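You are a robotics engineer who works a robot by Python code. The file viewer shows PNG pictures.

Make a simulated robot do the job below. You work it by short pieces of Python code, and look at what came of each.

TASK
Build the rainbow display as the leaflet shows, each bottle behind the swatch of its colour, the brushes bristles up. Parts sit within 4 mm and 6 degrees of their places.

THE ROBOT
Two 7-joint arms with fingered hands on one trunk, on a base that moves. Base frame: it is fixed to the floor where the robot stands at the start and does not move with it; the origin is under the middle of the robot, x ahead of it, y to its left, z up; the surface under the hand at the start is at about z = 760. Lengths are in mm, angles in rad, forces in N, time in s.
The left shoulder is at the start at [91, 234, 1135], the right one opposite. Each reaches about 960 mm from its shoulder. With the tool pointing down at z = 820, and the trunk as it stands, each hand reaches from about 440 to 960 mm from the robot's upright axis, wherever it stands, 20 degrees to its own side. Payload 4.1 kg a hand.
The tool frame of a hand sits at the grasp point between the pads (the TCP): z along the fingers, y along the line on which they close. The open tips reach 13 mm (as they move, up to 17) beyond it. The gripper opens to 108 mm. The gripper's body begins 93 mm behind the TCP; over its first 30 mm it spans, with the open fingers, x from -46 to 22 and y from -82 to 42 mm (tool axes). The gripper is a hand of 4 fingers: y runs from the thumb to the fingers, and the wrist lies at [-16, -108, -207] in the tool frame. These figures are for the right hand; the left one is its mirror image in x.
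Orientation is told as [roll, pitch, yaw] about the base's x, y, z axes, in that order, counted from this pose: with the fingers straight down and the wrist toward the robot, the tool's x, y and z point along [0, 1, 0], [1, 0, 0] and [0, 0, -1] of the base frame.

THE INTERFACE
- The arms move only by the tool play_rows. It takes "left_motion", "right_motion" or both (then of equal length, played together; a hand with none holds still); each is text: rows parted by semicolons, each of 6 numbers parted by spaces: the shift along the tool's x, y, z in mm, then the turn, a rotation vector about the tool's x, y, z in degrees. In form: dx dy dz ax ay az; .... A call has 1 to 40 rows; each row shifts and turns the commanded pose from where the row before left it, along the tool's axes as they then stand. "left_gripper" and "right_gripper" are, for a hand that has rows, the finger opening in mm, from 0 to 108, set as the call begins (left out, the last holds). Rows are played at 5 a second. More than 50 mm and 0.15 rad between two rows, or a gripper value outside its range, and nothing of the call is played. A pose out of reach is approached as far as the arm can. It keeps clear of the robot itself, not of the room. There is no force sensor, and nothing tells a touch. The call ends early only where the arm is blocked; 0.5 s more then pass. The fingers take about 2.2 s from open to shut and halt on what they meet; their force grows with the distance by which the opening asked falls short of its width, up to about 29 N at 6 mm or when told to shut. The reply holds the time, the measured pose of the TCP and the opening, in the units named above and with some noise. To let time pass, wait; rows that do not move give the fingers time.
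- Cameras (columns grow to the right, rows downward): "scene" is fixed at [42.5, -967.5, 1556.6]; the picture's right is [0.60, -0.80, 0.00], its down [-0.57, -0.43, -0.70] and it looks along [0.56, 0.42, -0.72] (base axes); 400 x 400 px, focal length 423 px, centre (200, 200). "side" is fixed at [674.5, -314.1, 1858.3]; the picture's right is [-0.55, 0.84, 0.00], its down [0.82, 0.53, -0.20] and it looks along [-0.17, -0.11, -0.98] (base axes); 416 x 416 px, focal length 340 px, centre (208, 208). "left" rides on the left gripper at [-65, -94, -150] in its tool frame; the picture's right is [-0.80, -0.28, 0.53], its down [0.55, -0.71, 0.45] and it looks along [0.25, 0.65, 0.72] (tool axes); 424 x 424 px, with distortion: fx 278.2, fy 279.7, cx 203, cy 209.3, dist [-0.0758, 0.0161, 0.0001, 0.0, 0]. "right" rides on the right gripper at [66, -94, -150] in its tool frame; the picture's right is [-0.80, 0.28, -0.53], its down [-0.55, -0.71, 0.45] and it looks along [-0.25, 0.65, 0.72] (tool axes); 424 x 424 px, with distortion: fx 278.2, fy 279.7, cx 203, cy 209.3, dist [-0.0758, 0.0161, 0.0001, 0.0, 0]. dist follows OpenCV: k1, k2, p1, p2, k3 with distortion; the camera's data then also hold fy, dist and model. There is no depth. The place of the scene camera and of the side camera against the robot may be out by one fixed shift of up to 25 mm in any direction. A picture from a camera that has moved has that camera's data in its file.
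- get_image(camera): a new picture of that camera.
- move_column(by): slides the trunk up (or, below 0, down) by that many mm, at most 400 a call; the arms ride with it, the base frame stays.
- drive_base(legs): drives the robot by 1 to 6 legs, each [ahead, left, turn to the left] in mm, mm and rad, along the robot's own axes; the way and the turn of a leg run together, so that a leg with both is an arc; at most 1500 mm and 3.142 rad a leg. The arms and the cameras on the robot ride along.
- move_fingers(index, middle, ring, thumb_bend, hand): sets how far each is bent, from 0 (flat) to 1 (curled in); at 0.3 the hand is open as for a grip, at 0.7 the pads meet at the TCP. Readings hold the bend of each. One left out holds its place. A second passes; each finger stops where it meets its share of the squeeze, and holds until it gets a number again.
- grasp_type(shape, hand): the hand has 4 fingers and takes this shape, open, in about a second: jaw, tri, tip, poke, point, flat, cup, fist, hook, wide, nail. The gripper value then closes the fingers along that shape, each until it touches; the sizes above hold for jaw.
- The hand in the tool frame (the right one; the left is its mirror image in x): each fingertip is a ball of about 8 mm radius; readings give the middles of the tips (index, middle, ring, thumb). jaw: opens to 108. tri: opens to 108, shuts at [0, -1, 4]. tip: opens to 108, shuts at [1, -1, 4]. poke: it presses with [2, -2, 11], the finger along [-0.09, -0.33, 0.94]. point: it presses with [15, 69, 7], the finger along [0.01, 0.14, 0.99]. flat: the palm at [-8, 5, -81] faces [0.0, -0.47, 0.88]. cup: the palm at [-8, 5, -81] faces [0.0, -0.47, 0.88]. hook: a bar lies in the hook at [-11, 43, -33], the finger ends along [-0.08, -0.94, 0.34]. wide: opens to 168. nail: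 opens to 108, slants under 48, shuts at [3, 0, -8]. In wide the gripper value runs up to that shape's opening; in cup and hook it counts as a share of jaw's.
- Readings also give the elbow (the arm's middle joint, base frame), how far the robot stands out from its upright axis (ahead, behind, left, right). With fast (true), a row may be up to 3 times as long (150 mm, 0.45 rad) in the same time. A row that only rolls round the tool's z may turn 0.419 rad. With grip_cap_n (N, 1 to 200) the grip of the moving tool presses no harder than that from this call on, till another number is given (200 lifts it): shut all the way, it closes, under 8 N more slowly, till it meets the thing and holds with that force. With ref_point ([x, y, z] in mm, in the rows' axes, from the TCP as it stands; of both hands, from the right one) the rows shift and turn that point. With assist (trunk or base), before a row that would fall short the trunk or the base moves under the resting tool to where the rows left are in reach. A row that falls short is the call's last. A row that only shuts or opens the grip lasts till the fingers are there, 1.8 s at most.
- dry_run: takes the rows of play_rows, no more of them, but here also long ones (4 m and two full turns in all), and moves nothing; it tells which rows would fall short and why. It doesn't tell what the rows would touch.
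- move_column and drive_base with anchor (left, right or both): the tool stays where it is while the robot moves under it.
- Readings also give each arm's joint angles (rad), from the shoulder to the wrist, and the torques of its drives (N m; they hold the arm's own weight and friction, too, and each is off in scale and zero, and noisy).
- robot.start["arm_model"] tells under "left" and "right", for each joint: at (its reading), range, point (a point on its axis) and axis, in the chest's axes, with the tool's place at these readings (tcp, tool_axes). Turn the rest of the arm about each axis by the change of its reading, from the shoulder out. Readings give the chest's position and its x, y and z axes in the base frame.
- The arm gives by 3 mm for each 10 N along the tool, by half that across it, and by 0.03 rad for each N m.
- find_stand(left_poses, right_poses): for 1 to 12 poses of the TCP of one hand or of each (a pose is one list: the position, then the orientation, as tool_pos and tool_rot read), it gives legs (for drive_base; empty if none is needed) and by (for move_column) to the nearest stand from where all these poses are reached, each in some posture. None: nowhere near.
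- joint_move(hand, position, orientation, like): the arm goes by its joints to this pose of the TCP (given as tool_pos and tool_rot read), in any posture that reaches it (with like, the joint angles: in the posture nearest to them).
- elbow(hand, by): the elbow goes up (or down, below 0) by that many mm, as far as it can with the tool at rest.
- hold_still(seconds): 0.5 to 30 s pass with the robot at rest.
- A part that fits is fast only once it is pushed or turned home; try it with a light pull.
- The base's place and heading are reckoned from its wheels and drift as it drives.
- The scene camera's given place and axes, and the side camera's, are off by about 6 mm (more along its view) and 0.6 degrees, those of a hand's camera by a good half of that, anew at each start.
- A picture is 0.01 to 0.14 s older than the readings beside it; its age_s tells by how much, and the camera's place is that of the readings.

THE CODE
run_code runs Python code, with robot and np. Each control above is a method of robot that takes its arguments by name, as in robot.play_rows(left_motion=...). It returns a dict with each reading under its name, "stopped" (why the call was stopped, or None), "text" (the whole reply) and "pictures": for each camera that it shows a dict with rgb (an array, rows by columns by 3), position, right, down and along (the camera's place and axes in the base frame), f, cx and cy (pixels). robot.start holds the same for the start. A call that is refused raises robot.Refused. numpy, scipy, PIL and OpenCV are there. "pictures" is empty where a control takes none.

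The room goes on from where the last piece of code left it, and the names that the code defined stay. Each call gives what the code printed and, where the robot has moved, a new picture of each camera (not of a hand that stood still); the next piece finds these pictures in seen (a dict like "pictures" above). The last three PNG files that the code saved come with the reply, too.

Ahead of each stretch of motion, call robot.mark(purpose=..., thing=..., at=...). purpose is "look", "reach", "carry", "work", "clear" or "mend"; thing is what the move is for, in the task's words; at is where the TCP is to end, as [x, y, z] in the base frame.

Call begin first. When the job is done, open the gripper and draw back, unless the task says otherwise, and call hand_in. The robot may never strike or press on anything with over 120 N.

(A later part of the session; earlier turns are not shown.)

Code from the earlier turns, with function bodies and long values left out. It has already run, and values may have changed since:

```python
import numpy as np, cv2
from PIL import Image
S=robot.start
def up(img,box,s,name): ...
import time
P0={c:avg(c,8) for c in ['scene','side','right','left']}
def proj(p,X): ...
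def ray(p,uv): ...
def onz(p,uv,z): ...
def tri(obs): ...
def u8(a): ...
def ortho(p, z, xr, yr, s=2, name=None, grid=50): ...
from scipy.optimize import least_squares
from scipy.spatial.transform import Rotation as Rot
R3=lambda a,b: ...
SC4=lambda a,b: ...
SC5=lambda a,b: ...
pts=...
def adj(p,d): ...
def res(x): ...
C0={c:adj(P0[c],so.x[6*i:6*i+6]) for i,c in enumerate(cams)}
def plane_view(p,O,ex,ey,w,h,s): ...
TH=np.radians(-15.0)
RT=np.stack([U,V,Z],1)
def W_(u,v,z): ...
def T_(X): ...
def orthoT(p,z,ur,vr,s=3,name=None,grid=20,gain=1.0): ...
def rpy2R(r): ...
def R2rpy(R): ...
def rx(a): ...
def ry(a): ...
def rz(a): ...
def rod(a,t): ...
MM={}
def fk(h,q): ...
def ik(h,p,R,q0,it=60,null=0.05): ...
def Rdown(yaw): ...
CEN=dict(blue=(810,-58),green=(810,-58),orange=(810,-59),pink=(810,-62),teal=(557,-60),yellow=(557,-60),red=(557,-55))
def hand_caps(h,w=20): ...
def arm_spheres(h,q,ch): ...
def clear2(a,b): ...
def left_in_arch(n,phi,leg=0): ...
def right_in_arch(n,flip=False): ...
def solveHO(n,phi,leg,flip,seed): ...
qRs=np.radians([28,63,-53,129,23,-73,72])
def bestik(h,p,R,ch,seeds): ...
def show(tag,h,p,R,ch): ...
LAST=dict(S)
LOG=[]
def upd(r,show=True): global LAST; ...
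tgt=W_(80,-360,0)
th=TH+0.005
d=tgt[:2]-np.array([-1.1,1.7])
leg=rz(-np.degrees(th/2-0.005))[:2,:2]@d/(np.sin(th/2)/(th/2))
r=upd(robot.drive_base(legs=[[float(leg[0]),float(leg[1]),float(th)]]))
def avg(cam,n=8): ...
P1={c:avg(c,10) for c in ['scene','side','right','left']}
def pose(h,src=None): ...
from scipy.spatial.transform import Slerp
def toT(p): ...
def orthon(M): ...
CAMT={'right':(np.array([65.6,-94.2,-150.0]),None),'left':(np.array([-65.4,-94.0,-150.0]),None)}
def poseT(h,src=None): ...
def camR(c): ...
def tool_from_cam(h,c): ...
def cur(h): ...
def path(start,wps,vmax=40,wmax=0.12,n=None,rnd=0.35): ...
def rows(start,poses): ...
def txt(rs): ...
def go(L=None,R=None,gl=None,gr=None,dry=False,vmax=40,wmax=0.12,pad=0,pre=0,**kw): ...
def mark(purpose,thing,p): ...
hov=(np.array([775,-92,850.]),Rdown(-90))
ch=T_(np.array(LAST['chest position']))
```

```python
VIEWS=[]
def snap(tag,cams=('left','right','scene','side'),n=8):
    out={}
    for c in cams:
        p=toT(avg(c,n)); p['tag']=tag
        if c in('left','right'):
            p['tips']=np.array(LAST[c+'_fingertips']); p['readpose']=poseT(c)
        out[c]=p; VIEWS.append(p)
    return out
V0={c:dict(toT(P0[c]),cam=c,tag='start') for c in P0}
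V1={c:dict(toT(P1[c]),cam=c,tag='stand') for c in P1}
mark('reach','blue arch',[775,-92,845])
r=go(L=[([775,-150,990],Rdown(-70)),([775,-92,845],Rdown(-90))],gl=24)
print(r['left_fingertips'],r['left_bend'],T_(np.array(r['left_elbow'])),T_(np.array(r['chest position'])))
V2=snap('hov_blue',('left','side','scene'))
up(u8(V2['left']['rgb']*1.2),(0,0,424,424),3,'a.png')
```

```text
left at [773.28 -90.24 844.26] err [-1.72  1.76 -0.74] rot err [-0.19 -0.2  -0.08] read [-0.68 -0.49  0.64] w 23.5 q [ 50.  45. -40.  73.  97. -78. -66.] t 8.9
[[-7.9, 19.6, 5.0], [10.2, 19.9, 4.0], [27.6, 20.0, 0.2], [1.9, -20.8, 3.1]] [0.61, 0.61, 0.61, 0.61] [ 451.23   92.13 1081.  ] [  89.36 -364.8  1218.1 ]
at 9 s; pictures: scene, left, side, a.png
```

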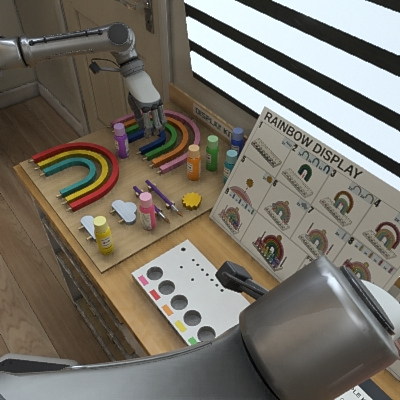

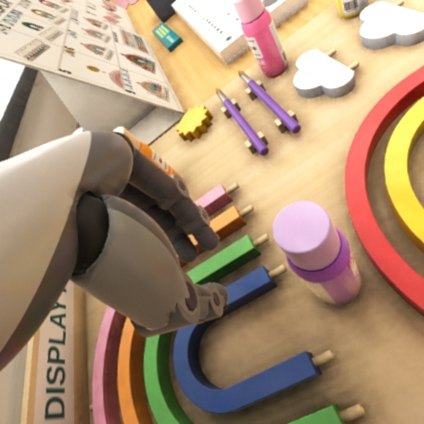

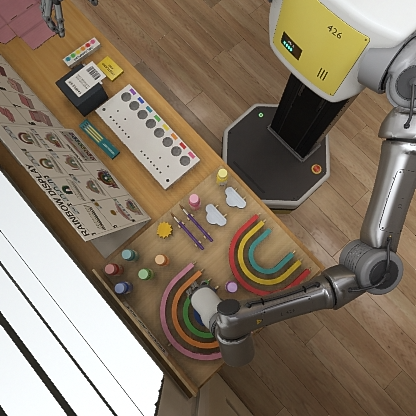

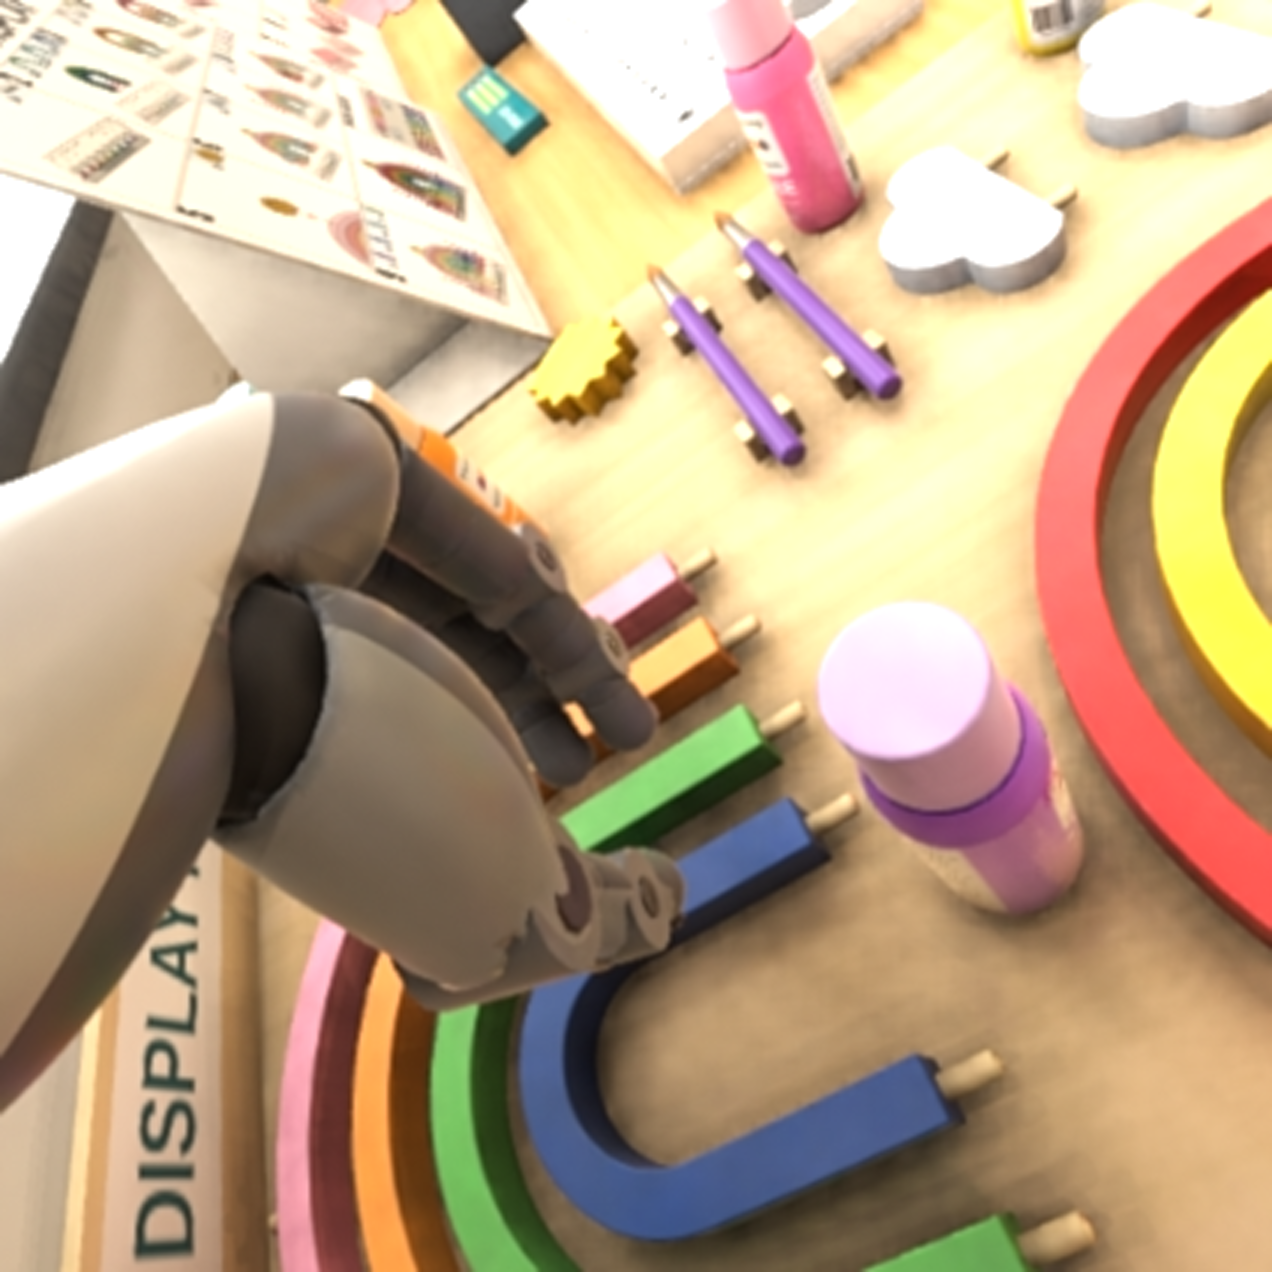

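```python
def rv(v): return Rot.from_rotvec(v).as_matrix()
CAL=dict(left=np.zeros(6),right=np.zeros(6),scene=np.zeros(6),side=np.zeros(6),drift=np.zeros(3))
def camof(v,cal=None,noise=None):
    cal=cal or CAL; c=v['cam']; q=dict(v); d=cal[c]
    if c in('left','right'):
        p,R=tool_from_cam(c,v)
        if noise is None: noise=v.get('noise')
        if noise is not None: p=p+noise[:3]; R=rv(noise[3:])@R
        if v['tag']=='start':
            Rd=rz(np.degrees(cal['drift'][2])); p=Rd@(p-[600,-350,0])+[600,-350,0]+np.r_[cal['drift'][:2],0]; R=Rd@R
        q['tool']=(p,R)
        q['position']=p+R@(CAMT[c][0]+d[:3]); M=R@rv(d[3:])@CAMT[c][1]
    else:
        q['position']=v['position']+d[:3]; M=rv(d[3:])@camR(v)
    q['right'],q['down'],q['along']=M.T
    return q
def blob(v,uv,rad):
    g=v['rgb'].astype(float).mean(2); x,y=uv; H,W=g.shape
    for it in range(3):
        k=int(rad+3); x0,y0=int(x)-k,int(y)-k
        if x0<0 or y0<0 or x0+2*k+1>W or y0+2*k+1>H: return None
        w=g[y0:y0+2*k+1,x0:x0+2*k+1]; X,Y=np.meshgrid(x0+np.arange(2*k+1)+.5,y0+np.arange(2*k+1)+.5)
        d=np.hypot(X-x,Y-y); ring=(d>rad+1)&(d<rad+2.5); bg=np.median(w[ring]); lo=w[d<rad+1].min()
        if bg-lo<30 or np.std(w[ring])>0.2*(bg-lo): 
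            if it==2 or bg-lo<30: return None
        m=np.clip((bg-w)/(bg-lo)-0.12,0,0.55)*(d<rad+1.3); x,y=(m*X).sum()/m.sum(),(m*Y).sum()/m.sum()
    return np.array([x,y])
OBS=[]
for n,o in pts.items():
    if n in('h7','h8','h9','cl2','sun'): continue
    for c,uv in o.items(): OBS.append((V0[c],n,np.array(uv),0.5))
def add(v,s,off,d,sig=0.4):
    for n,uv in d.items(): OBS.append((v,n,np.array(uv)/s+off,sig))
add(V2['left'],3,(0,0),dict(pinkpeg=(714,556),orpeg=(757,621),grpeg=(801,709),blpeg=(853,802),blpegL=(999,1062),c_purple=(908,680),br1end=(792,452),br2end=(887,383),br1tip=(651,265),br2tip=(718,213),leaf_bl=(552,338)),0.5)
add(V1['left'],4,(110,100),dict(c_blue=(420,592),c_red=(538,548),c_teal=(593,663),c_green=(445,749),c_orange=(496,889),leaf_tl=(527,342),leaf_bl=(926,910),b_bl=(1178,1124),br1end=(575,1244),br1tip=(938,1094),br2tip=(996,1207),orpeg=(452,1181),grpeg=(387,1205),blpeg=(329,1230),blpegL=(218,1273)))
add(V1['right'],4,(0,0),dict(leaf_br=(529,859)),0.6)
# board holes
HV=[132,115.67,99.33,83,66.67,50.33,34]
HOLES={}
for i,r_ in enumerate(HV): HOLES['hL%d'%i]=(0,r_,3.3);HOLES['hR%d'%i]=(0,-r_,3.3)
HOLES.update(cL0=(-32,133,3.3),cL1=(-32,93,3.3),cR1=(-32,-93,3.3),cR0=(-32,-133,3.3),bL=(0,169,5.5),bR=(0,-169,5.5))
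def seed_holes(v,c,org=(631.7,-618.5,788.5)):
    n=0
    for k,(a,b,r_) in HOLES.items():
        X=np.array(org)+[a,b,0]; uv=proj(c,X); rad=r_*c['f']/((X-c['position'])@c['along'])
        if not(4<uv[0]<c['rgb'].shape[1]-4 and 4<uv[1]<c['rgb'].shape[0]-4): continue
        m=blob(v,uv,rad)
        if m is not None and np.linalg.norm(m-uv)<2.5: OBS.append((v,k,m,0.15)); n+=1
    return n
for c in('scene','side','right'): print(c,seed_holes(V0[c],toT(C0[c])))
print(seed_holes(V2['side'],toT(C0['side'])))
for k,uv in dict(hR6=(35,829),hR5=(73,852),hR4=(111,876),hR3=(150,900),hR2=(188,923),hR1=(226,946),hR0=(262,969),cR1=(116,978),cR0=(213,1036),bR=(344,1019)).items():
    m=blob(V1['right'],np.array(uv)/4,3.3 if k=='bR' else 2.3)
    if m is not None: OBS.append((V1['right'],k,m,0.15))
def BA(OBS,verbose=True):
    from collections import Counter
    cnt=Counter(n for _,n,_,_ in OBS); ob=[o for o in OBS if cnt[o[1]]>1]
    names=sorted(set(o[1] for o in ob)); hv=[]
    for o in ob:
        if not any(o[0] is v for v in hv): hv.append(o[0])
    X0=np.array([tri([(camof(v),uv) for v,m,uv,_ in ob if m==n])[0] for n in names])
    hand=[v for v in hv if v['cam'] in('left','right')]
    grp=[(v,np.array([names.index(o[1]) for o in ob if o[0] is v]),np.array([o[2] for o in ob if o[0] is v]),np.array([o[3] for o in ob if o[0] is v])) for v in hv]
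    def unpack(x): return dict(left=x[:6],right=x[6:12],scene=x[12:18],side=x[18:24],drift=x[24:27]),x[27:27+6*len(hand)].reshape(-1,6),x[27+6*len(hand):].reshape(-1,3)
    def res(x):
        cal,nz,X=unpack(x); r=[]
        for v,idx,uv,sg in grp:
            k=[i for i,w in enumerate(hand) if w is v]
            r.append(((proj(camof(v,cal,nz[k[0]] if k else None),X[idx])-uv)/sg[:,None]).ravel())
        for h in('left','right'): r+=[cal[h][:3]/2,cal[h][3:]/0.005]
        for h in('scene','side'): r+=[cal[h][:3]/15,cal[h][3:]/0.01]
        r+=[cal['drift']/[6,6,0.01],(nz/[.5,.5,.5,.0015,.0015,.0015]).ravel()]
        hz=[X[i,2] for i,n in enumerate(names) if n in HOLES]; r.append((np.array(hz)-np.mean(hz))/0.2)
        hz=[X[i,2] for i,n in enumerate(names) if n.startswith('c_')]; r.append((np.array(hz)-np.mean(hz))/0.2)
        return np.concatenate(r)
    so=least_squares(res,np.r_[CAL['left'],CAL['right'],CAL['scene'],CAL['side'],CAL['drift'],np.zeros(6*len(hand)),X0.ravel()],loss='soft_l1',x_scale='jac')
    cal,nz,X=unpack(so.x)
    for k in cal: print(k,cal[k][:3],np.degrees(cal[k][3:]))
    print('rms',np.sqrt(np.mean(so.fun**2)))
    return cal,dict(zip(names,X)),list(zip(hand,nz))
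cal,XX,nz=BA(OBS); CAL.update(cal)
for v,z in nz: v['noise']=z; print(v['cam'],v['tag'],z[:3],np.degrees(z[3:]))
for n in XX: print(n,XX[n])
```

```text
scene 20
side 20
right 6
20
left [ 3.27  1.65 -0.31] [-0.06 -0.76  0.06]
right [-1.27 -0.73  0.22] [-0.03  0.06 -0.14]
scene [ 3.08  1.52 -6.36] [-0.5  -0.44 -0.27]
side [-3.66  1.81  0.78] [-0.01 -0.89  0.01]
drift [-0.33  1.22 -0.  ] []
rms 0.5481132556319204
right start [-0.    0.01 -0.02] [ 0.03  0.   -0.  ]
left hov_blue [ 0.   -0.04  0.08] [ 0.01  0.01 -0.04]
left stand [ 0.04  0.1  -0.06] [-0.03 -0.    0.03]
right stand [-0.04 -0.08  0.01] [-0.02 -0.    0.02]
bL [ 633.25 -449.8   789.43]
bR [ 631.46 -787.02  789.45]
b_bl [ 658.35 -432.78  789.02]
b_fl [ 508.2  -432.66  786.99]
blpeg [736.57 -90.81 779.84]
blpegL [736.65 -22.24 777.91]
br1end [ 695.69 -207.23  784.48]
br1tip [ 694.95 -364.91  783.16]
br2end [ 657.1  -207.4   784.94]
br2tip [ 656.56 -364.69  782.88]
cL0 [ 600.98 -485.72  789.46]
cL1 [ 600.99 -525.81  789.35]
cR0 [ 599.57 -750.66  789.44]
cR1 [ 599.83 -710.51  789.49]
c_blue [ 948.51 -274.98  870.94]
c_green [ 873.31 -260.46  870.95]
c_orange [ 810.8  -260.78  870.99]
c_pink [ 619.61 -329.19  870.95]
c_purple [708.72 -64.02 870.98]
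c_red [ 935.53 -335.04  870.95]
c_teal [ 873.62 -335.38  870.96]
c_yellow [ 502.76 -330.5   870.96]
grpeg [ 736.87 -123.7   779.55]
hL0 [ 633.11 -486.78  789.44]
hL1 [ 633.23 -503.1   789.41]
hL2 [ 632.88 -519.25  789.43]
hL3 [ 633.   -535.38  789.42]
hL4 [ 632.61 -551.61  789.49]
hL5 [ 632.68 -567.89  789.38]
hL6 [ 632.8  -584.31  789.4 ]
hR0 [ 631.68 -750.04  789.4 ]
hR1 [ 631.9  -733.71  789.46]
hR2 [ 631.98 -717.41  789.32]
hR3 [ 632.   -701.24  789.42]
hR4 [ 632.02 -684.84  789.46]
hR5 [ 632.25 -668.5   789.32]
hR6 [ 632.12 -652.45  789.45]
leaf_bl [ 755.51 -395.16  767.47]
leaf_br [ 755.82 -815.35  769.42]
leaf_tl [ 903.07 -393.86 1027.93]
orpeg [ 735.41 -158.92  780.  ]
pinkpeg [ 737.48 -192.81  779.71]
tray_fr [ 463.65 -375.81  765.72]
at 9 s; pictures: none, as the robot has not moved
```

```python
from scipy.ndimage import map_coordinates, gaussian_filter1d
RAD=dict(blue=34,teal=50.25,green=66.5,yellow=82.75,orange=99,red=115.25,pink=131.5)
DIM=dict(w=15.5,t=18.,leg=60.,peg=14.,pr=3.0)
def arch_part(n,D=None):
    D=D or DIM; r=RAD[n]+D.get('dr',0); w=D['w']/2; L=D['leg']; a=np.linspace(-np.pi/2,np.pi/2,37)
    arc=lambda r:np.c_[r*np.cos(a),r*np.sin(a)]
    o=np.vstack([[[-L,-r-w]],arc(r+w),[[-L,r+w],[-L,r-w]],arc(r-w)[::-1],[[-L,-r+w]]])
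    cyl=[((-L,s*r,0),(-L-D['peg'],s*r,0),D['pr']) for s in(1,-1)]
    if n=='pink': cyl.append(((r+w,0,0),(r+w+12,0,0),D['pr']))
    N=len(o); quads=[(i,i+1,N-2-i,N-1-i) for i in range(N//2-1)]
    return dict(o=o,t=D['t'],cyl=cyl,quads=quads)
def part_tris(P):
    o=P.get('o'); T=[]
    if o is not None:
        N=len(o); top=np.c_[o,np.full(N,P['t']/2)]; bot=np.c_[o,np.full(N,-P['t']/2)]
        for i in range(N): j=(i+1)%N; T+=[(top[i],top[j],bot[j]),(top[i],bot[j],bot[i])]
        for V_ in(top,bot):
            if 'quads' in P:
                for a,b,c,d in P['quads']: T+=[(V_[a],V_[b],V_[c]),(V_[a],V_[c],V_[d])]
            else:
                c=V_.mean(0); T+=[(c,V_[i],V_[(i+1)%N]) for i in range(N)]
    for p0,p1,r in P['cyl']:
        p0,p1=np.array(p0,float),np.array(p1,float); ax=(p1-p0)/np.linalg.norm(p1-p0); e=np.cross(ax,[.3,.5,.8]); e/=np.linalg.norm(e); f=np.cross(ax,e)
        ring=[r*0.97*(e*np.cos(t)+f*np.sin(t)) for t in np.linspace(0,2*np.pi,13)]
        for a,b in zip(ring,ring[1:]): T+=[(p0+a,p0+b,p1+b),(p0+a,p1+b,p1+a),(p1,p1+a,p1+b),(p0,p0+a,p0+b)]
    return np.array(T)
def samples(P,eye,ref=None,step=3.0):
    """edge points (local), tangents, weight; ref fixes the sample counts"""
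    ref=ref or P; X=[];Tn=[];Wt=[]; o=P.get('o')
    if o is not None:
        N=len(o); ro=ref['o']
        for i in range(N):
            a,b=o[i],o[(i+1)%N]; l=np.linalg.norm(ro[(i+1)%N]-ro[i]); k=max(1,int(l/step)); d=(b-a)/np.linalg.norm(b-a)
            for t in (np.arange(k)+.5)/k:
                for s in(1,-1): X.append(np.r_[a+(b-a)*t,s*P['t']/2]);Tn.append(np.r_[d,0]);Wt.append(1 if l<20 and l>10 and 'quads' in P and abs(d[1])>.99 else 0.5)
            d0=ro[i]-ro[i-1]; d1=ro[(i+1)%N]-ro[i]
            if d0@d1/np.linalg.norm(d0)/np.linalg.norm(d1)<0.7:
                for t in(-.3,-.1,.1,.3): X.append(np.r_[a,t*P['t']]);Tn.append([0,0,1]);Wt.append(1)
    for (p0,p1,r),(q0,q1,_) in zip(P['cyl'],ref['cyl']):
        p0,p1=np.array(p0,float),np.array(p1,float); l=np.linalg.norm(np.array(q1)-np.array(q0)); ax=(p1-p0)/np.linalg.norm(p1-p0)
        w=eye-p0; w=w-ax*(w@ax); dd=np.linalg.norm(w); w/=dd; e=np.cross(ax,w); sn=min(r/dd,.99); cs=np.sqrt(1-sn*sn); k=max(5,int(l/step))
        for t in (np.arange(k)+.5)/k:
            for s in(1,-1): X.append(p0+(p1-p0)*t+r*(s*cs*e+sn*w));Tn.append(ax);Wt.append(1)
        m=10 if r<6 else 28
        for pe in ([p1] if o is not None else [p0,p1]):
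            for t in (np.arange(m)+.5)/m*2*np.pi: X.append(pe+r*(e*np.cos(t)+w*np.sin(t)));Tn.append(-e*np.sin(t)+w*np.cos(t));Wt.append(1)
    return np.array(X),np.array(Tn,float),np.array(Wt,float)
def occluded(eye,X,T,eps=1.2):
    if len(T)==0: return np.zeros(len(X),bool)
    e1=T[:,1]-T[:,0];e2=T[:,2]-T[:,0];s=eye-T[:,0];q=np.cross(s,e1); D=X-eye; L=np.linalg.norm(D,axis=1); D=D/L[:,None]
    n=np.cross(e2,e1); a=D@n.T; a[np.abs(a)<1e-9]=1e-9
    u=(D@np.cross(e2,s).T)/a; v=(D@q.T)/a; t=(e2*q).sum(1)[None]/a
    return ((u>0)&(v>0)&(u+v<1)&(t>0)&(t<L[:,None]-eps)).any(1)
def world_tris(P,pose_): return part_tris(P)@pose_[1].T+pose_[0]
def bottle_part(): return dict(cyl=[((0,0,0),(0,0,73),16.3),((0,0,76),(0,0,101),13.3)])
def find_edges(c,P,pose_,others=(),rng=3.0,mask=None,thr=6):
    p,R=pose_; eye=R.T@(c['position']-p); X,Tn,Wt=samples(P,eye); Xw=X@R.T+p
    T=np.concatenate([world_tris(P,pose_)]+list(others))
    uv=proj(c,Xw); H,W=c['rgb'].shape[:2]; dcam=Xw-c['position']
    ok=(dcam@c['along']>0.55*np.linalg.norm(dcam,axis=1))&(uv[:,0]>5)&(uv[:,0]<W-5)&(uv[:,1]>5)&(uv[:,1]<H-5)
    ok[ok]=~occluded(c['position'],Xw[ok],T)
    if mask is not None: ok[ok]=~mask[uv[ok,1].astype(int),uv[ok,0].astype(int)]
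    vis=ok.copy()
    tn=proj(c,Xw+(Tn@R.T)*0.5)-uv; tn/=np.linalg.norm(tn,axis=1)[:,None]+1e-9; nn=np.c_[-tn[:,1],tn[:,0]]
    ts=np.arange(-rng-1.5,rng+1.51,0.125); idx=np.where(ok)[0]
    if 'spl' not in c.get('cache',{}):
        from scipy.ndimage import spline_filter
        c.setdefault('cache',{})['spl']=[spline_filter(c['rgb'][...,k].astype(float),3) for k in range(3)]
    prof=0
    for o_ in(-.6,0,.6):
        Q=uv[idx,None]+nn[idx,None]*ts[None,:,None]+tn[idx,None]*o_-0.5
        prof=prof+np.stack([map_coordinates(s_,[Q[...,1],Q[...,0]],order=3,prefilter=False,mode='nearest') for s_ in c['cache']['spl']],-1)/3
    g=np.linalg.norm(gaussian_filter1d(prof,3,axis=1,order=1,mode='nearest'),axis=2)*8
    tg=np.zeros_like(uv)
    for j,i in enumerate(idx):
        gg=g[j]; pk=[k for k in range(1,len(ts)-1) if gg[k]>=gg[k-1] and gg[k]>gg[k+1] and abs(ts[k])<=rng and gg[k]>max(thr,0.3*gg.max())]
        if not pk: ok[i]=False; continue
        k=max(pk,key=lambda k:gg[k]**.5*np.exp(-ts[k]**2/(2*(rng*.6)**2))); d=0.5*(gg[k-1]-gg[k+1])/(gg[k-1]-2*gg[k]+gg[k+1])
        tg[i]=uv[i]+nn[i]*(ts[k]+d*.125); Wt[i]*=min(1,gg[k]/25)
    return dict(idx=np.where(ok)[0],tg=tg[ok],n=nn[ok],w=Wt[ok],X=X[ok],vis=uv[vis],eye=eye)
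def edge_res(c,E,pose_,X=None):
    X=E['X'] if X is None else X[E['idx']]
    return ((proj(c,X@pose_[1].T+pose_[0])-E['tg'])*E['n']).sum(1)*E['w']
def overlay(c,ptsl,box,s,name=None,gain=1.0,cols=((255,255,0),(0,255,255),(255,0,0),(0,255,0),(255,0,255))):
    x0,y0,x1,y1=[int(b) for b in box]; H,W=c['rgb'].shape[:2]; x0=max(x0,0);y0=max(y0,0);x1=min(x1,W);y1=min(y1,H)
    im=u8(cv2.resize(c['rgb'][y0:y1,x0:x1].astype(np.float32)*gain,None,fx=s,fy=s,interpolation=cv2.INTER_CUBIC)).copy()
    for k,uv in enumerate(ptsl):
        for a in np.atleast_2d(uv):
            if len(a) and np.isfinite(a).all() and abs(a).max()<2000: cv2.circle(im,(int(((a[0]-x0)*s-.5)*8),int(((a[1]-y0)*s-.5)*8)),9,cols[k%len(cols)],-1,cv2.LINE_AA,3)
    if name: Image.fromarray(im).save(name)
    return im
def polymask(poly,s=1,shape=(424,424)):
    m=np.zeros(shape,np.uint8); cv2.fillPoly(m,[np.int32(np.array(poly)/s)],1); return m>0
for v in list(V0.values())+list(V1.values())+VIEWS: v['cache']={}
MK={}
MK['left_open']=polymask([(0,155),(95,126),(135,138),(205,185),(205,208),(170,232),(205,310),(245,360),(245,394),(215,392),(130,345),(70,290),(0,380)])
MK['right_open']=polymask([(424,158),(320,124),(278,130),(204,185),(204,208),(240,232),(212,310),(162,358),(164,388),(200,385),(285,342),(342,285),(424,385)])
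MK['left_24']=polymask([(0,470),(260,380),(380,380),(570,530),(670,700),(650,765),(570,810),(600,835),(680,850),(700,920),(660,970),(430,1025),(215,850),(0,1130)],3)
ARCH={n:(np.array([CEN[n][0]+1.,CEN[n][1]+1,779.5]),np.eye(3)) for n in RAD}
BOT={n:XX['c_'+n].copy() for n in('pink','red','orange','yellow','green','teal','blue','purple')}
def bot_tris(names=None): return [world_tris(bottle_part(),(BOT[n]-[0,0,101],np.eye(3))) for n in(names or BOT)]
views=[(V2['left'],MK['left_24']),(V1['left'],MK['left_open']),(V0['right'],MK['right_open']),(V0['left'],MK['left_open']),(V0['side'],None),(V1['scene'],None)]
AN=list(RAD)
def fit_kit(rng,thr=6):
    global DIM
    Es=[]; parts={n:arch_part(n) for n in AN}; tr={n:world_tris(parts[n],ARCH[n]) for n in AN}; bt=bot_tris(['purple','orange'])
    for v,m in views:
        c=camof(v)
        for n in AN:
            E=find_edges(c,parts[n],ARCH[n],[tr[k] for k in AN if k!=n and abs(CEN[k][0]-CEN[n][0])<50]+bt,rng if v['cam'] in('left','right') else rng*.5,m)
            if len(E['idx'])>5: Es.append((v,n,E))
    keys=['w','t','leg','peg']
    # linear shape basis
    bas={}
    for j,(v,n,E) in enumerate(Es):
        bas[j]=[samples(arch_part(n,{**DIM,k:DIM[k]+1}),E['eye'],parts[n])[0][E['idx']]-E['X'] for k in keys]
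    cams=['left','right','scene','side']
    ob=[o for o in OBS if o[1] in XX]; pn=sorted(set(o[1] for o in ob))
    vs=[]
    for v in [o[0] for o in ob]+[e[0] for e in Es]:
        if not any(v is w for w in vs): vs.append(v)
    hand=[v for v in vs if v['cam'] in('left','right')]
    grp=[(v,np.array([pn.index(o[1]) for o in ob if o[0] is v],int),np.array([o[2] for o in ob if o[0] is v]),np.array([o[3] for o in ob if o[0] is v])) for v in vs]
    nh=6*len(hand)
    def unpack(x):
        cal={c:x[6*i:6*i+6] for i,c in enumerate(cams)}; cal['drift']=x[24:27]
        return cal,x[27:31],x[31],x[32:53].reshape(7,3),x[53:53+nh].reshape(-1,6),x[53+nh:].reshape(-1,3)
    def res(x):
        cal,dd,z,ap,nz,X=unpack(x); r=[]
        C={id(v):camof(v,cal,next((nz[i] for i,w in enumerate(hand) if w is v),None)) for v in vs}
        for j,(v,n,E) in enumerate(Es):
            a=ap[AN.index(n)]; Xl=E['X']+sum(b*d for b,d in zip(bas[j],dd)); Rm=rod([0,0,1],a[2])
            r.append(((proj(C[id(v)],Xl@Rm.T+[a[0],a[1],z])-E['tg'])*E['n']).sum(1)*E['w']/0.6)
        for v,idx,uv,sg in grp:
            if len(idx): r.append(((proj(C[id(v)],X[idx])-uv)/sg[:,None]).ravel())
        for h in('left','right'): r+=[cal[h][:3]/2,cal[h][3:]/0.005]
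        for h in('scene','side'): r+=[cal[h][:3]/15,cal[h][3:]/0.01]
        r+=[cal['drift']/[6,6,0.01],(nz/[.5,.5,.5,.0015,.0015,.0015]).ravel()]
        hz=[X[i,2] for i,n in enumerate(pn) if n in HOLES]; r.append((np.array(hz)-np.mean(hz))/0.2)
        hz=[X[i,2] for i,n in enumerate(pn) if n.startswith('c_')]; r.append((np.array(hz)-np.mean(hz))/0.2)
        return np.concatenate(r)
    x0=np.r_[np.concatenate([CAL[c] for c in cams]),CAL['drift'],np.zeros(4),ARCH['blue'][0][2],np.ravel([[*ARCH[n][0][:2],np.arctan2(ARCH[n][1][1,0],ARCH[n][1][0,0])] for n in AN]),np.ravel([v.get('noise',np.zeros(6)) for v in hand]),np.ravel([XX[n] for n in pn])]
    so=least_squares(res,x0,loss='soft_l1',x_scale='jac',max_nfev=12)
    cal,dd,z,ap,nz,X=unpack(so.x); CAL.update(cal); XX.update(dict(zip(pn,X)))
    for v,k in zip(hand,nz): v['noise']=k
    DIM={**DIM,**{k:DIM[k]+d for k,d in zip(keys,dd)}}
    for n,a in zip(AN,ap): ARCH[n]=(np.array([a[0],a[1],z]),rod([0,0,1],a[2]))
    print('rms',np.sqrt(np.mean(so.fun**2)),{k:round(float(x),2) for k,x in DIM.items()},z)
    return Es
t0=time.time()
for rng in(4,2.5,1.8): Es=fit_kit(rng)
for k in CAL: print(k,CAL[k][:3],np.degrees(CAL[k][3:]))
for n in AN: print(n,ARCH[n][0],np.degrees(np.arctan2(ARCH[n][1][1,0],ARCH[n][1][0,0])))
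print([ (v['tag'],v['noise'][:3],np.degrees(v['noise'][3:])) for v,m in views[:3]],time.time()-t0)
for nm,v,box,s in(('a.png',V2['left'],(80,150,424,424),4),('b.png',V0['right'],(0,15,180,230),6)):
    overlay(camof(v),[np.vstack([E['vis'] for w,n,E in Es if w is v])],box,s,nm)
```

```text
rms 0.7319980995214719 {'w': 14.54, 't': 17.28, 'leg': 61.63, 'peg': 13.21, 'pr': 3.0} 780.55173299001
rms 0.4963467693904545 {'w': 14.53, 't': 17.5, 'leg': 61.84, 'peg': 13.16, 'pr': 3.0} 780.3670567170053
rms 0.40270399710547217 {'w': 14.58, 't': 17.44, 'leg': 61.88, 'peg': 13.21, 'pr': 3.0} 780.267128920427
left [ 2.63  2.22 -0.68] [ 0.03 -0.64  0.07]
right [0.46 0.14 0.45] [-0.06  0.06 -0.2 ]
scene [ 6.24  1.12 -8.01] [-0.34 -0.34 -0.2 ]
side [ 9.35  6.89 -6.05] [-0.29 -0.19  0.04]
drift [-0.26 -0.47 -0.  ] []
blue [811.74 -56.72 780.27] -0.10340454081538793
teal [559.93 -59.86 780.27] -0.02440737371948723
green [811.86 -56.67 780.27] -0.055418970463841755
yellow [560.25 -59.71 780.27] -0.11219671000307542
orange [810.72 -59.88 780.27] -0.084428913333523
red [558.42 -54.91 780.27] -0.07312873712213398
pink [812.26 -61.53 780.27] -0.022646786158269906
[('hov_blue', array([ 0.01, -0.13, -0.03]), array([-0.02,  0.  , -0.04])), ('stand', array([0.08, 0.39, 0.07]), array([-0.  , -0.01,  0.06])), ('start', array([ 0.05,  0.27, -0.03]), array([ 0.03, -0.01,  0.01]))] 18.958226442337036
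at 9 s; pictures: a.png, b.png
```

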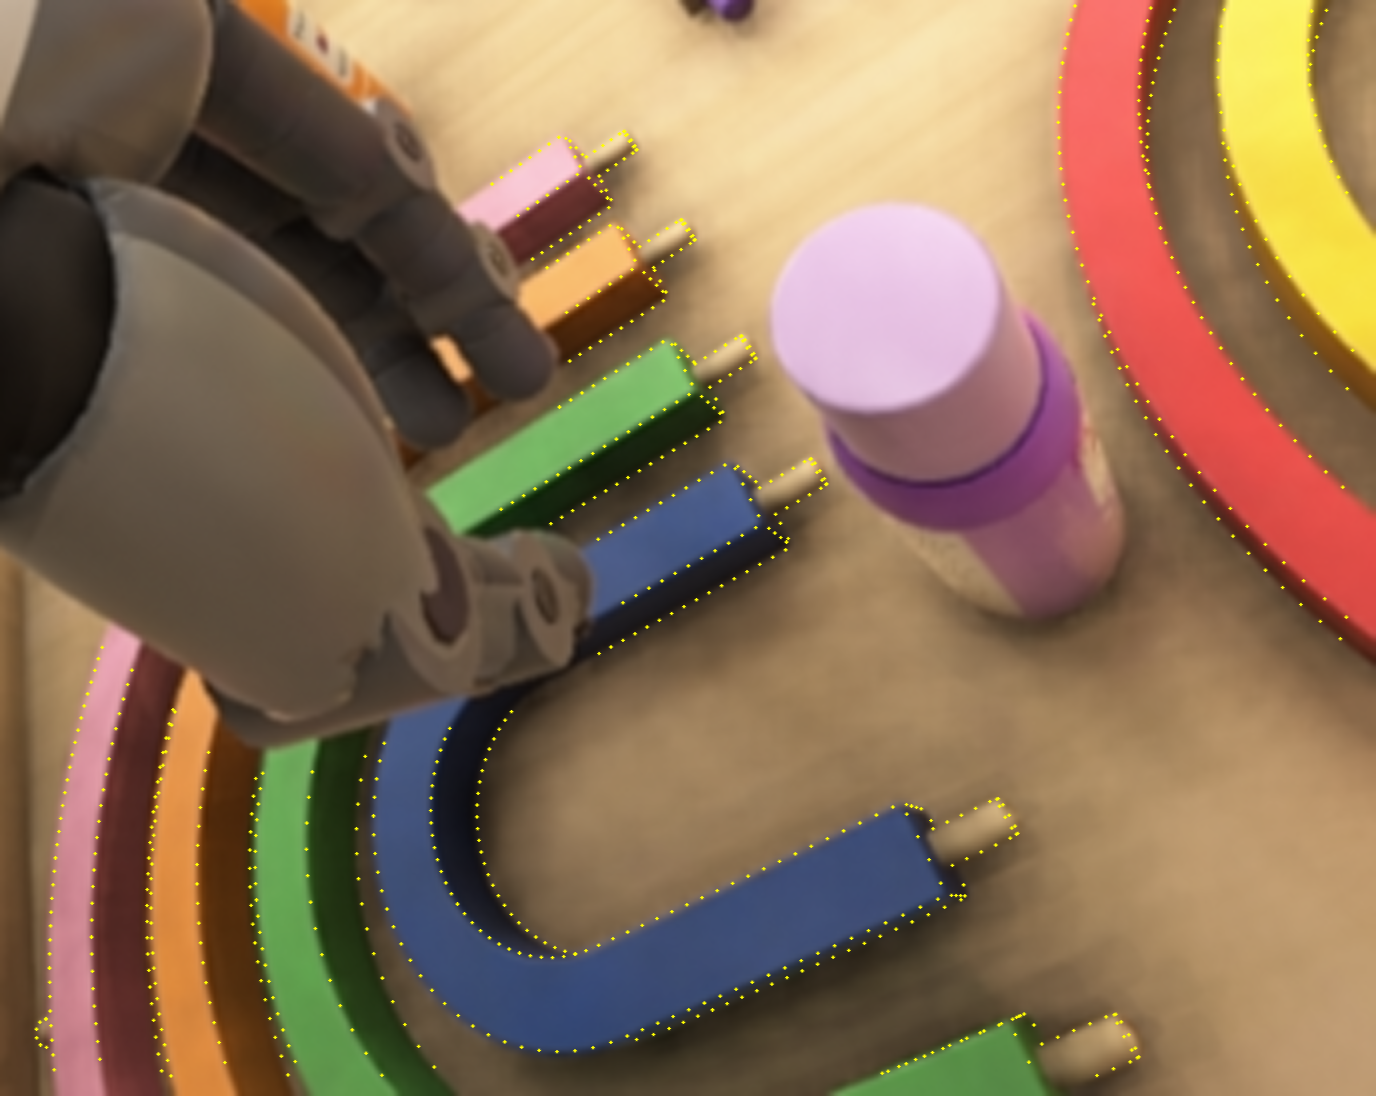

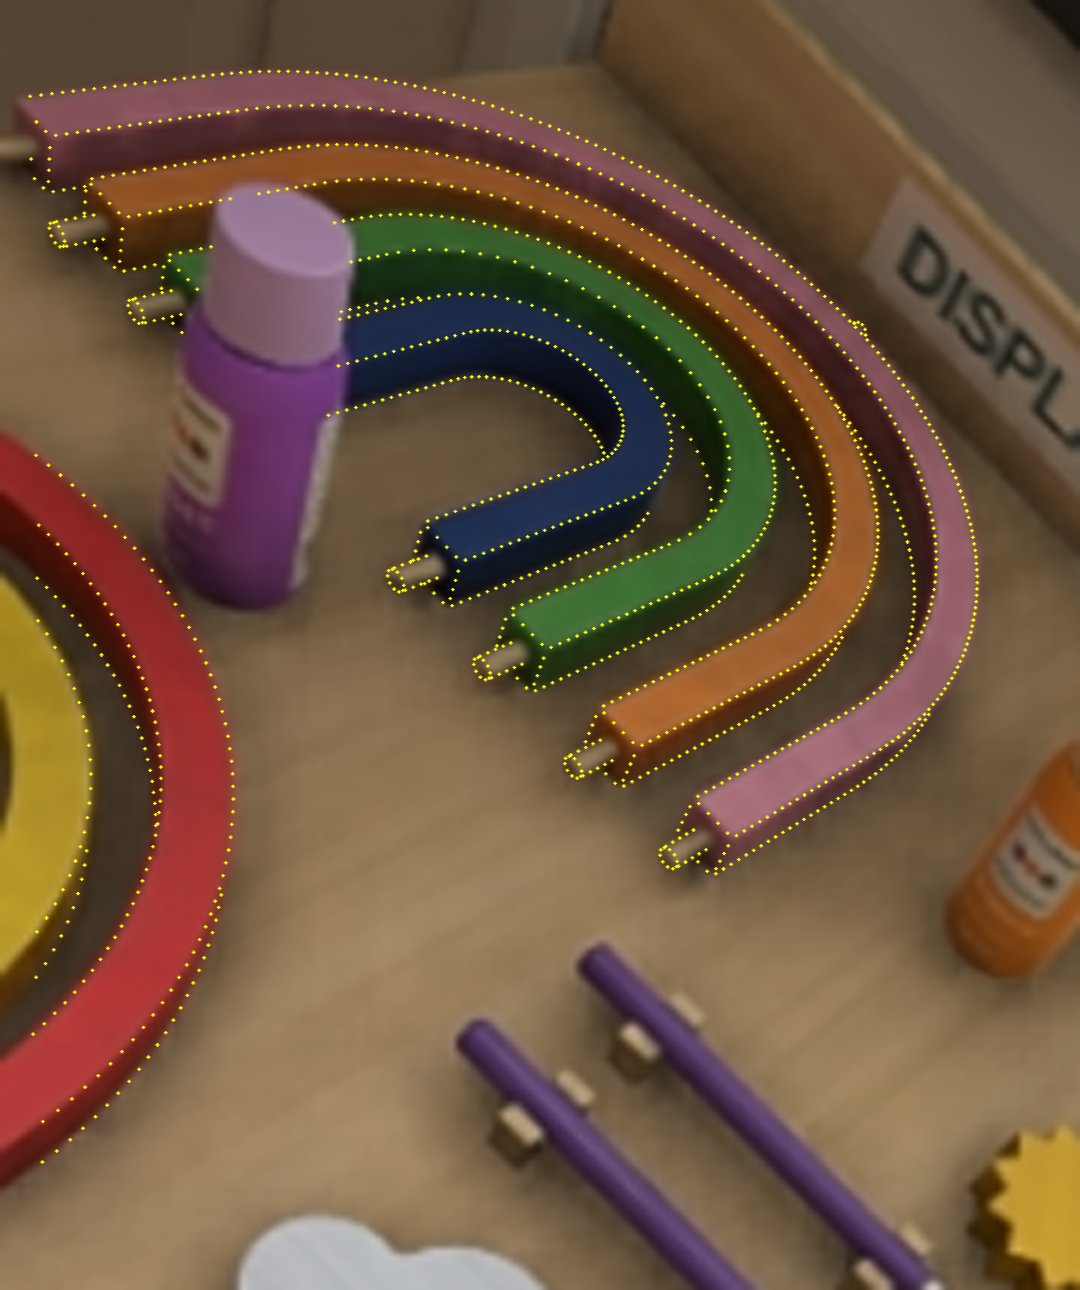

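```python
DIM.update(w=14.7,t=17.6,leg=62,peg=13.2)
def circ(c,X,r,n=40):
    d=X-c['position']; d/=np.linalg.norm(d); e=np.cross(d,[.3,.5,.8]); e/=np.linalg.norm(e); f=np.cross(d,e); t=np.linspace(0,2*np.pi,n)[:,None]
    return proj(c,X+r*(e*np.cos(t)+f*np.sin(t)))
def tips_uv(c): p,R=c['tool']; return np.vstack([circ(c,p+R@t,8) for t in c['tips']])
BD=dict(r=16.3,h=73,rc=13.3,h2=76,H=101)
def bottle_part(D=None):
    D=D or BD; return dict(cyl=[((0,0,0),(0,0,D['h']),D['r']),((0,0,D['h2']),(0,0,D['H']),D['rc'])])
def fit_shape(mk,D,keys,pose0,views,rngs=(4,2.5,2),dof=(0,1,2),others=(),prior=None,sig=0.5,Rprior=None):
    D=dict(D); p,R=pose0
    for rng in rngs:
        P=mk(D); Es=[]
        for c,m in views:
            E=find_edges(c,P,(p,R),others,rng if c['cam'] in('left','right') else max(1.2,rng*.5),m)
            E['bas']=[samples(mk({**D,k:D[k]+.5}),E['eye'],P)[0][E['idx']]*2-E['X']*2 for k in keys]; Es.append((c,E))
        def un(x):
            d=np.zeros(6); d[list(dof)]=x[:len(dof)]; return (p+d[:3],rv(d[3:]/100)@R),x[len(dof):]
        def res(x):
            ps,dd=un(x); r=[dd/20,x[:len(dof)]/50]
            for c,E in Es:
                if len(E['idx']): r.append(((proj(c,(E['X']+sum([b*d for b,d in zip(E['bas'],dd)],0))@ps[1].T+ps[0])-E['tg'])*E['n']).sum(1)*E['w']/sig*c.get('wt',1))
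            if prior: r.append(prior(ps))
            return np.concatenate(r)
        so=least_squares(res,np.zeros(len(dof)+len(keys)),loss='cauchy',f_scale=1.2)
        (p,R),dd=un(so.x)
        for k,d in zip(keys,dd): D[k]+=d
    cov=np.sqrt(np.diag(np.linalg.inv(so.jac.T@so.jac)))
    print('  fit n',[len(E['idx']) for c,E in Es],'med',round(float(np.median(np.abs(so.fun))*sig),2),'sd',cov)
    P=mk(D); vis=[find_edges(c,P,(p,R),others,2,m)['vis'] for c,m in views]
    return (p,R),D,vis
vw=[(camof(V2['left']),MK['left_24']),(camof(V0['right']),MK['right_open']),(camof(V1['scene']),None),(camof(V0['side']),None)]
ps,D,vis=fit_shape(bottle_part,BD,list(BD),(XX['c_purple']-[0,0,101],np.eye(3)),vw,rngs=(5,4,3,2))
print(ps[0],D); BD=D
overlay(vw[0][0],[vis[0],tips_uv(vw[0][0])],(150,180,390,340),5,'a.png')
overlay(vw[1][0],[vis[1]],(10,35,80,130),9,'b.png',1.3)
c=camof(V1['left']); c['tips']=np.array(S['left_fingertips']); c2=camof(V1['right']); c2['tips']=np.array(S['right_fingertips'])
Image.fromarray(np.hstack([overlay(c,[tips_uv(c)],(120,150,260,410),4,None,1.3),overlay(c2,[tips_uv(c2)],(150,150,290,410),4,None,1.3)])).save('c.png')
```

```text
fit n [130, 143, 146, 112] med 0.26 sd [0.05 0.07 0.39 0.07 0.52 0.06 0.48 0.41]
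[709.26 -64.61 773.52] {'r': np.float64(16.845833892047793), 'h': np.float64(75.56648342247297), 'rc': np.float64(13.50664139797469), 'h2': np.float64(75.24631662133616), 'H': np.float64(99.44101913093142)}
at 9 s; pictures: a.png, b.png, c.png
```

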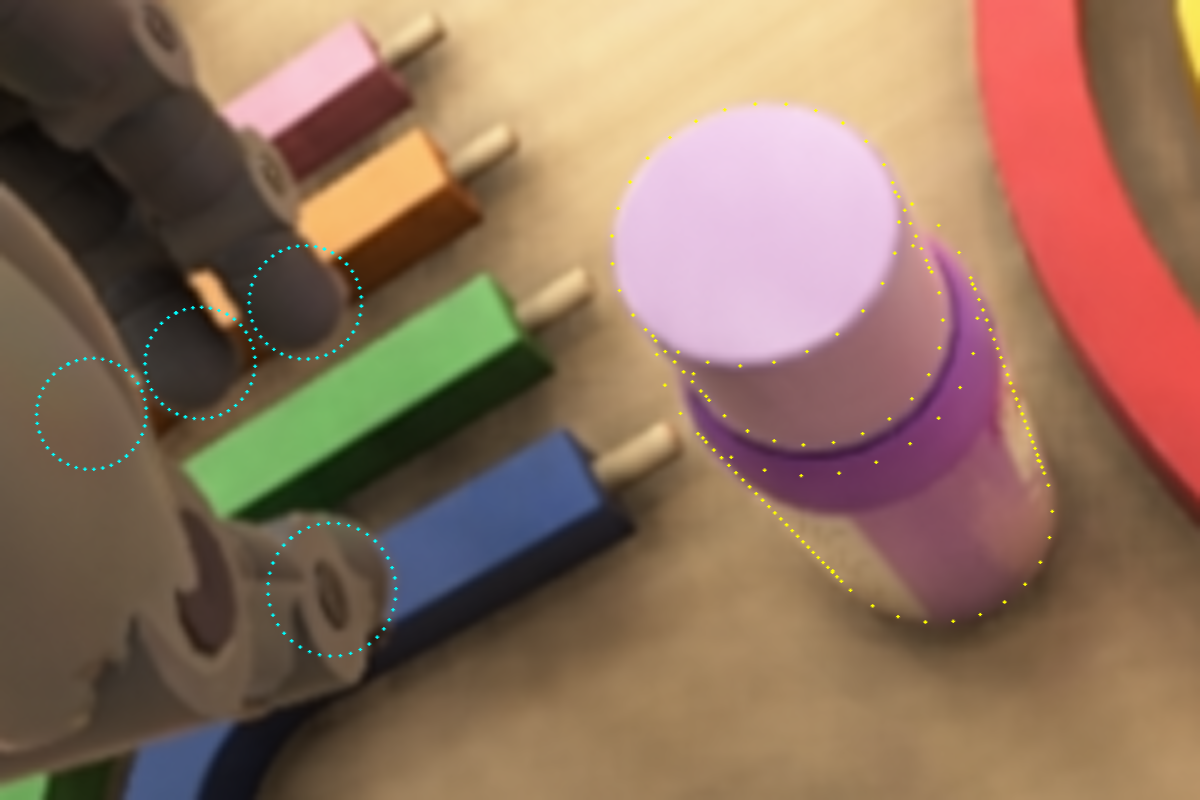

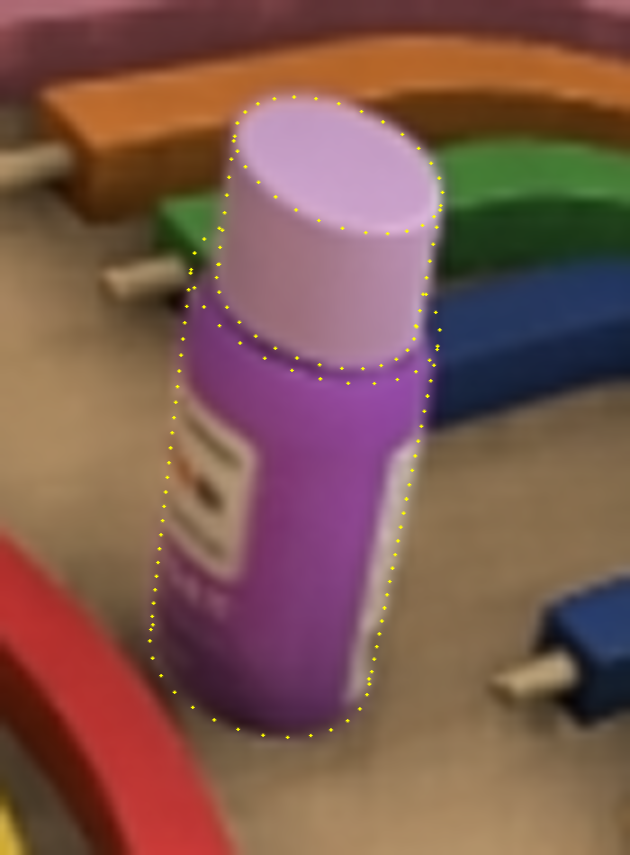

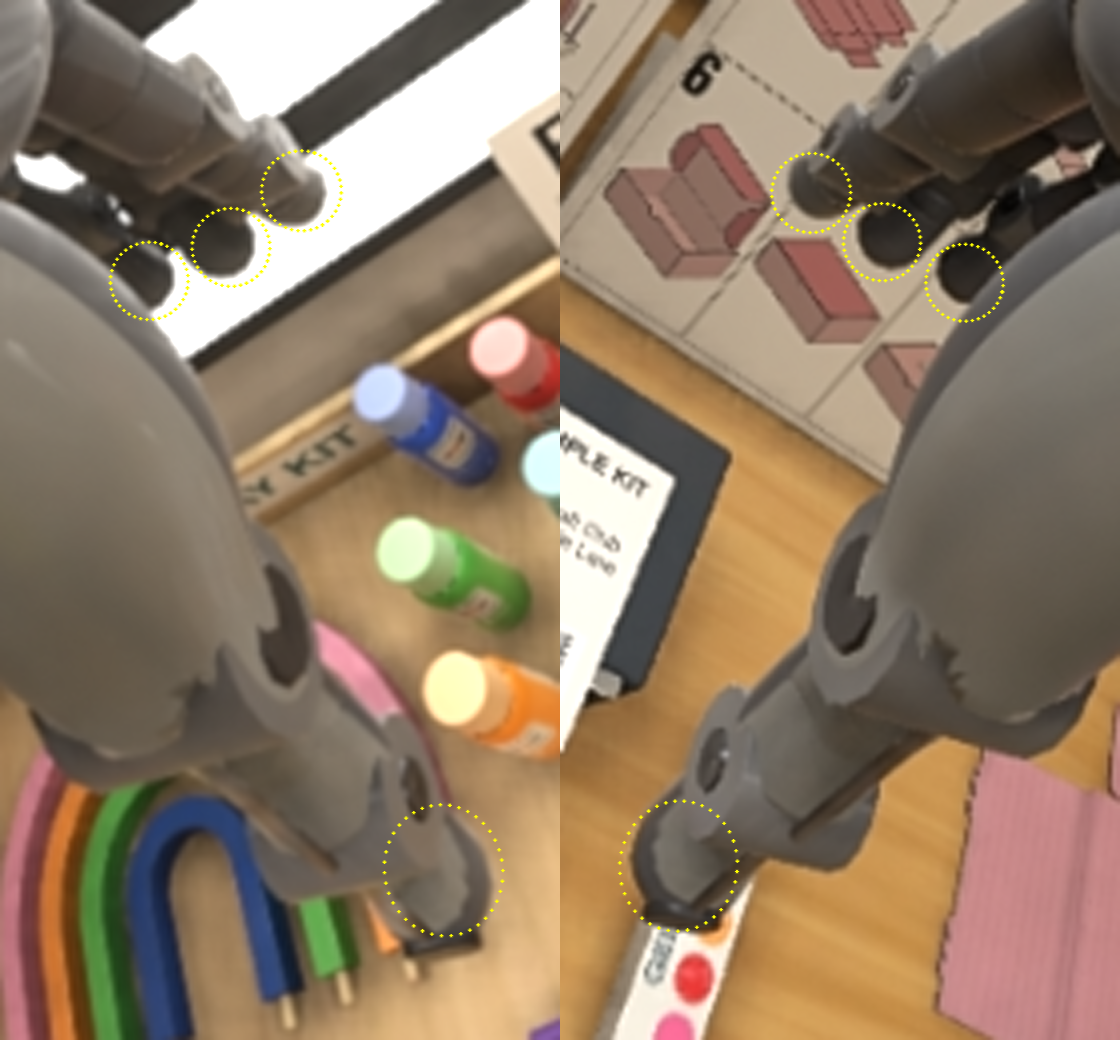

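```python
c=camof(V2['left']); p,R=c['tool']
def in_tool_x(c,uv,x):
    p,R=c['tool']; o=R.T@(c['position']-p); d=R.T@ray(c,np.array(uv,float)); return o+d*(x-o[0])/d[0]
for nm,uv,xs in [('DIP',(204.4,214.4),(-15,-17,-19)),('PIP',(181.6,186),(-17,-19,-21)),('thumbIP',(216.2,298.6),(-6,-8,-10)),('thumbMP',(190.6,296),(-6,-8,-10))]:
    print(nm,[in_tool_x(c,uv,x) for x in xs])
print(ARCH['blue'][0],ARCH['green'][0],c['tool'][0],np.degrees(Rot.from_matrix(R@Rdown(-90).T).as_rotvec()))
```

```text
DIP [array([-15.  ,  31.74,  -8.39]), array([-17.  ,  26.57, -14.34]), array([-19. ,  21.4, -20.3])]
PIP [array([-17.  ,  38.69, -35.82]), array([-19.  ,  32.99, -40.84]), array([-21.  ,  27.29, -45.86])]
thumbIP [array([ -6.  , -30.12, -16.3 ]), array([ -8.  , -32.3 , -21.04]), array([-10.  , -34.47, -25.77])]
thumbMP [array([ -6.  , -35.49, -43.89]), array([ -8.  , -37.47, -47.65]), array([-10.  , -39.46, -51.42])]
[811.74 -56.72 780.27] [811.86 -56.67 780.27] [773.28 -90.37 844.22] [-0.22 -0.2  -0.12]
at 9 s; pictures: none, as the robot has not moved
```

```python
ch=T_(np.array(LAST['chest position']))
GR={n:(-90,36) for n in AN}; GR['blue']=(-90,36); GR['green']=(-90,33);GR['yellow']=(-90,31);GR['orange']=(-90,31); GR['red']=(-45,0); GR['pink']=(-40,0)
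def left_in_arch(n,phi=None,leg=None):
    if phi is None: phi,leg=GR[n]
    a=np.radians(phi); return np.array([RAD[n]*np.cos(a)-leg,RAD[n]*np.sin(a),5.]),Rdown(phi)
qL=np.array(LAST['left_joint angles'])
qpick={n:ik('left',ARCH[n][0]+left_in_arch(n)[0]-ch,left_in_arch(n)[1],qL)[0] for n in AN}
qins=ik('right',np.array([631,-618,950])-ch,Rdown(0),qRs)[0]; print(np.degrees(qins))
sel=['blue','teal','orange','red','pink']
def ho_from_right(n,p2,R2):
    pr,Rr=right_in_arch(n); Ra=R2@Rr.T; pa=p2-Ra@pr; pl,Rl=left_in_arch(n); return (pa,Ra),(pa+Ra@pl,Ra@Rl)
def res(x):
    qr=x[:7]; p2,R2,_,_=fk('right',qr); p2=p2+ch; r=list((qr-qins)*2)
    lo,hi=MM['right']['rng'].T; r+=list(np.maximum(0,0.45-np.minimum(qr-lo,hi-qr))*20); sr=arm_spheres('right',qr,ch)
    for i,n in enumerate(sel):
        ql=x[7+7*i:14+7*i]; (pa,Ra),(p1,R1)=ho_from_right(n,p2,R2); p,R,_,_=fk('left',ql)
        r+=list((p+ch-p1)/3)+list(Rot.from_matrix(R@R1.T).as_rotvec()*100)+list(ql-qpick[n])
        lo,hi=MM['left']['rng'].T; r+=list(np.maximum(0,0.45-np.minimum(ql-lo,hi-ql))*12)
        r.append(max(0,25-clear2(arm_spheres('left',ql,ch),sr))*0.1)
        Xw=np.c_[arch_part(n)['o'][::4],np.zeros(20)]@Ra.T+pa
        r+=[max(0,930-Xw[:,2].min())*0.1,max(0,Xw[:,0].max()-780)*0.1]
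    r.append((p2[1]+500)*0.01)
    return np.array(r)
x0=np.r_[np.radians([40,70,-35,120,75,-80,110]),np.concatenate([np.radians([60,15,-65,95,55,-45,-60]) for n in sel])]
so=least_squares(res,x0,max_nfev=40); qHO=so.x[:7]; p2,R2,_,_=fk('right',qHO); p2=p2+ch
print(so.cost,np.degrees(qHO),p2,'\n',R2)
for i,n in enumerate(sel):
    ql=so.x[7+7*i:14+7*i]; (pa,Ra),(p1,R1)=ho_from_right(n,p2,R2); Xw=np.c_[arch_part(n)['o'],np.zeros(78)]@Ra.T+pa
    print(n,np.round(np.degrees(ql)),np.round(np.degrees(qpick[n])),'clr',clear2(arm_spheres('left',ql,ch),arm_spheres('right',qHO,ch)).round(),p1,Xw.min(0),Xw.max(0))
print(Ra)
```

```text
[ 44.1   71.33 -59.74 137.67  34.56 -76.93  80.05]
7.448191612183985 [ 62.09  65.96 -39.56 113.99  89.94 -87.22 109.68] [ 705.53 -569.65 1117.88] 
 [[ 0.73  0.66 -0.19]
 [ 0.58 -0.44  0.68]
 [ 0.36 -0.61 -0.71]]
blue [ 66.  21. -52. 112.  67. -69. -73.] [ 49.  41. -43.  64.  97. -75. -73.] clr 46.0 [ 663.33 -537.68 1056.99] [ 656.23 -581.56 1032.91] [ 729.42 -478.19 1124.54]
teal [ 67.  24. -58. 115.  66. -63. -69.] [ 20.  65. -43. 123.  85. -57. -45.] clr 63.0 [ 648.37 -536.13 1039.62] [ 641.27 -585.08 1015.54] [ 738.48 -457.64 1125.95]
orange [ 55.  19. -56. 120.  54. -71. -70.] [ 51.  37. -46.  67.  94. -71. -66.] clr 117.0 [ 604.45 -534.88  991.04] [ 596.37 -595.64  963.42] [ 765.65 -396.01 1130.18]
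red [ 59.  19. -62. 115.  31. -46. -17.] [ 23.  55. -45. 117.  47. -52.  11.] clr 43.0 [ 635.89 -590.07 1065.43] [ 581.41 -599.16  946.05] [ 774.7  -375.47 1131.59]
pink [ 51.  11. -54. 116.  29. -53. -24.] [ 57.  27. -45.  46.  72. -49. -25.] clr 42.0 [ 634.27 -593.88 1066.45] [ 566.44 -602.68  928.68] [ 783.76 -354.93 1133.  ]
[[ 0.19  0.73 -0.66]
 [-0.68  0.58  0.44]
 [ 0.71  0.36  0.61]]
at 9 s; pictures: none, as the robot has not moved
```

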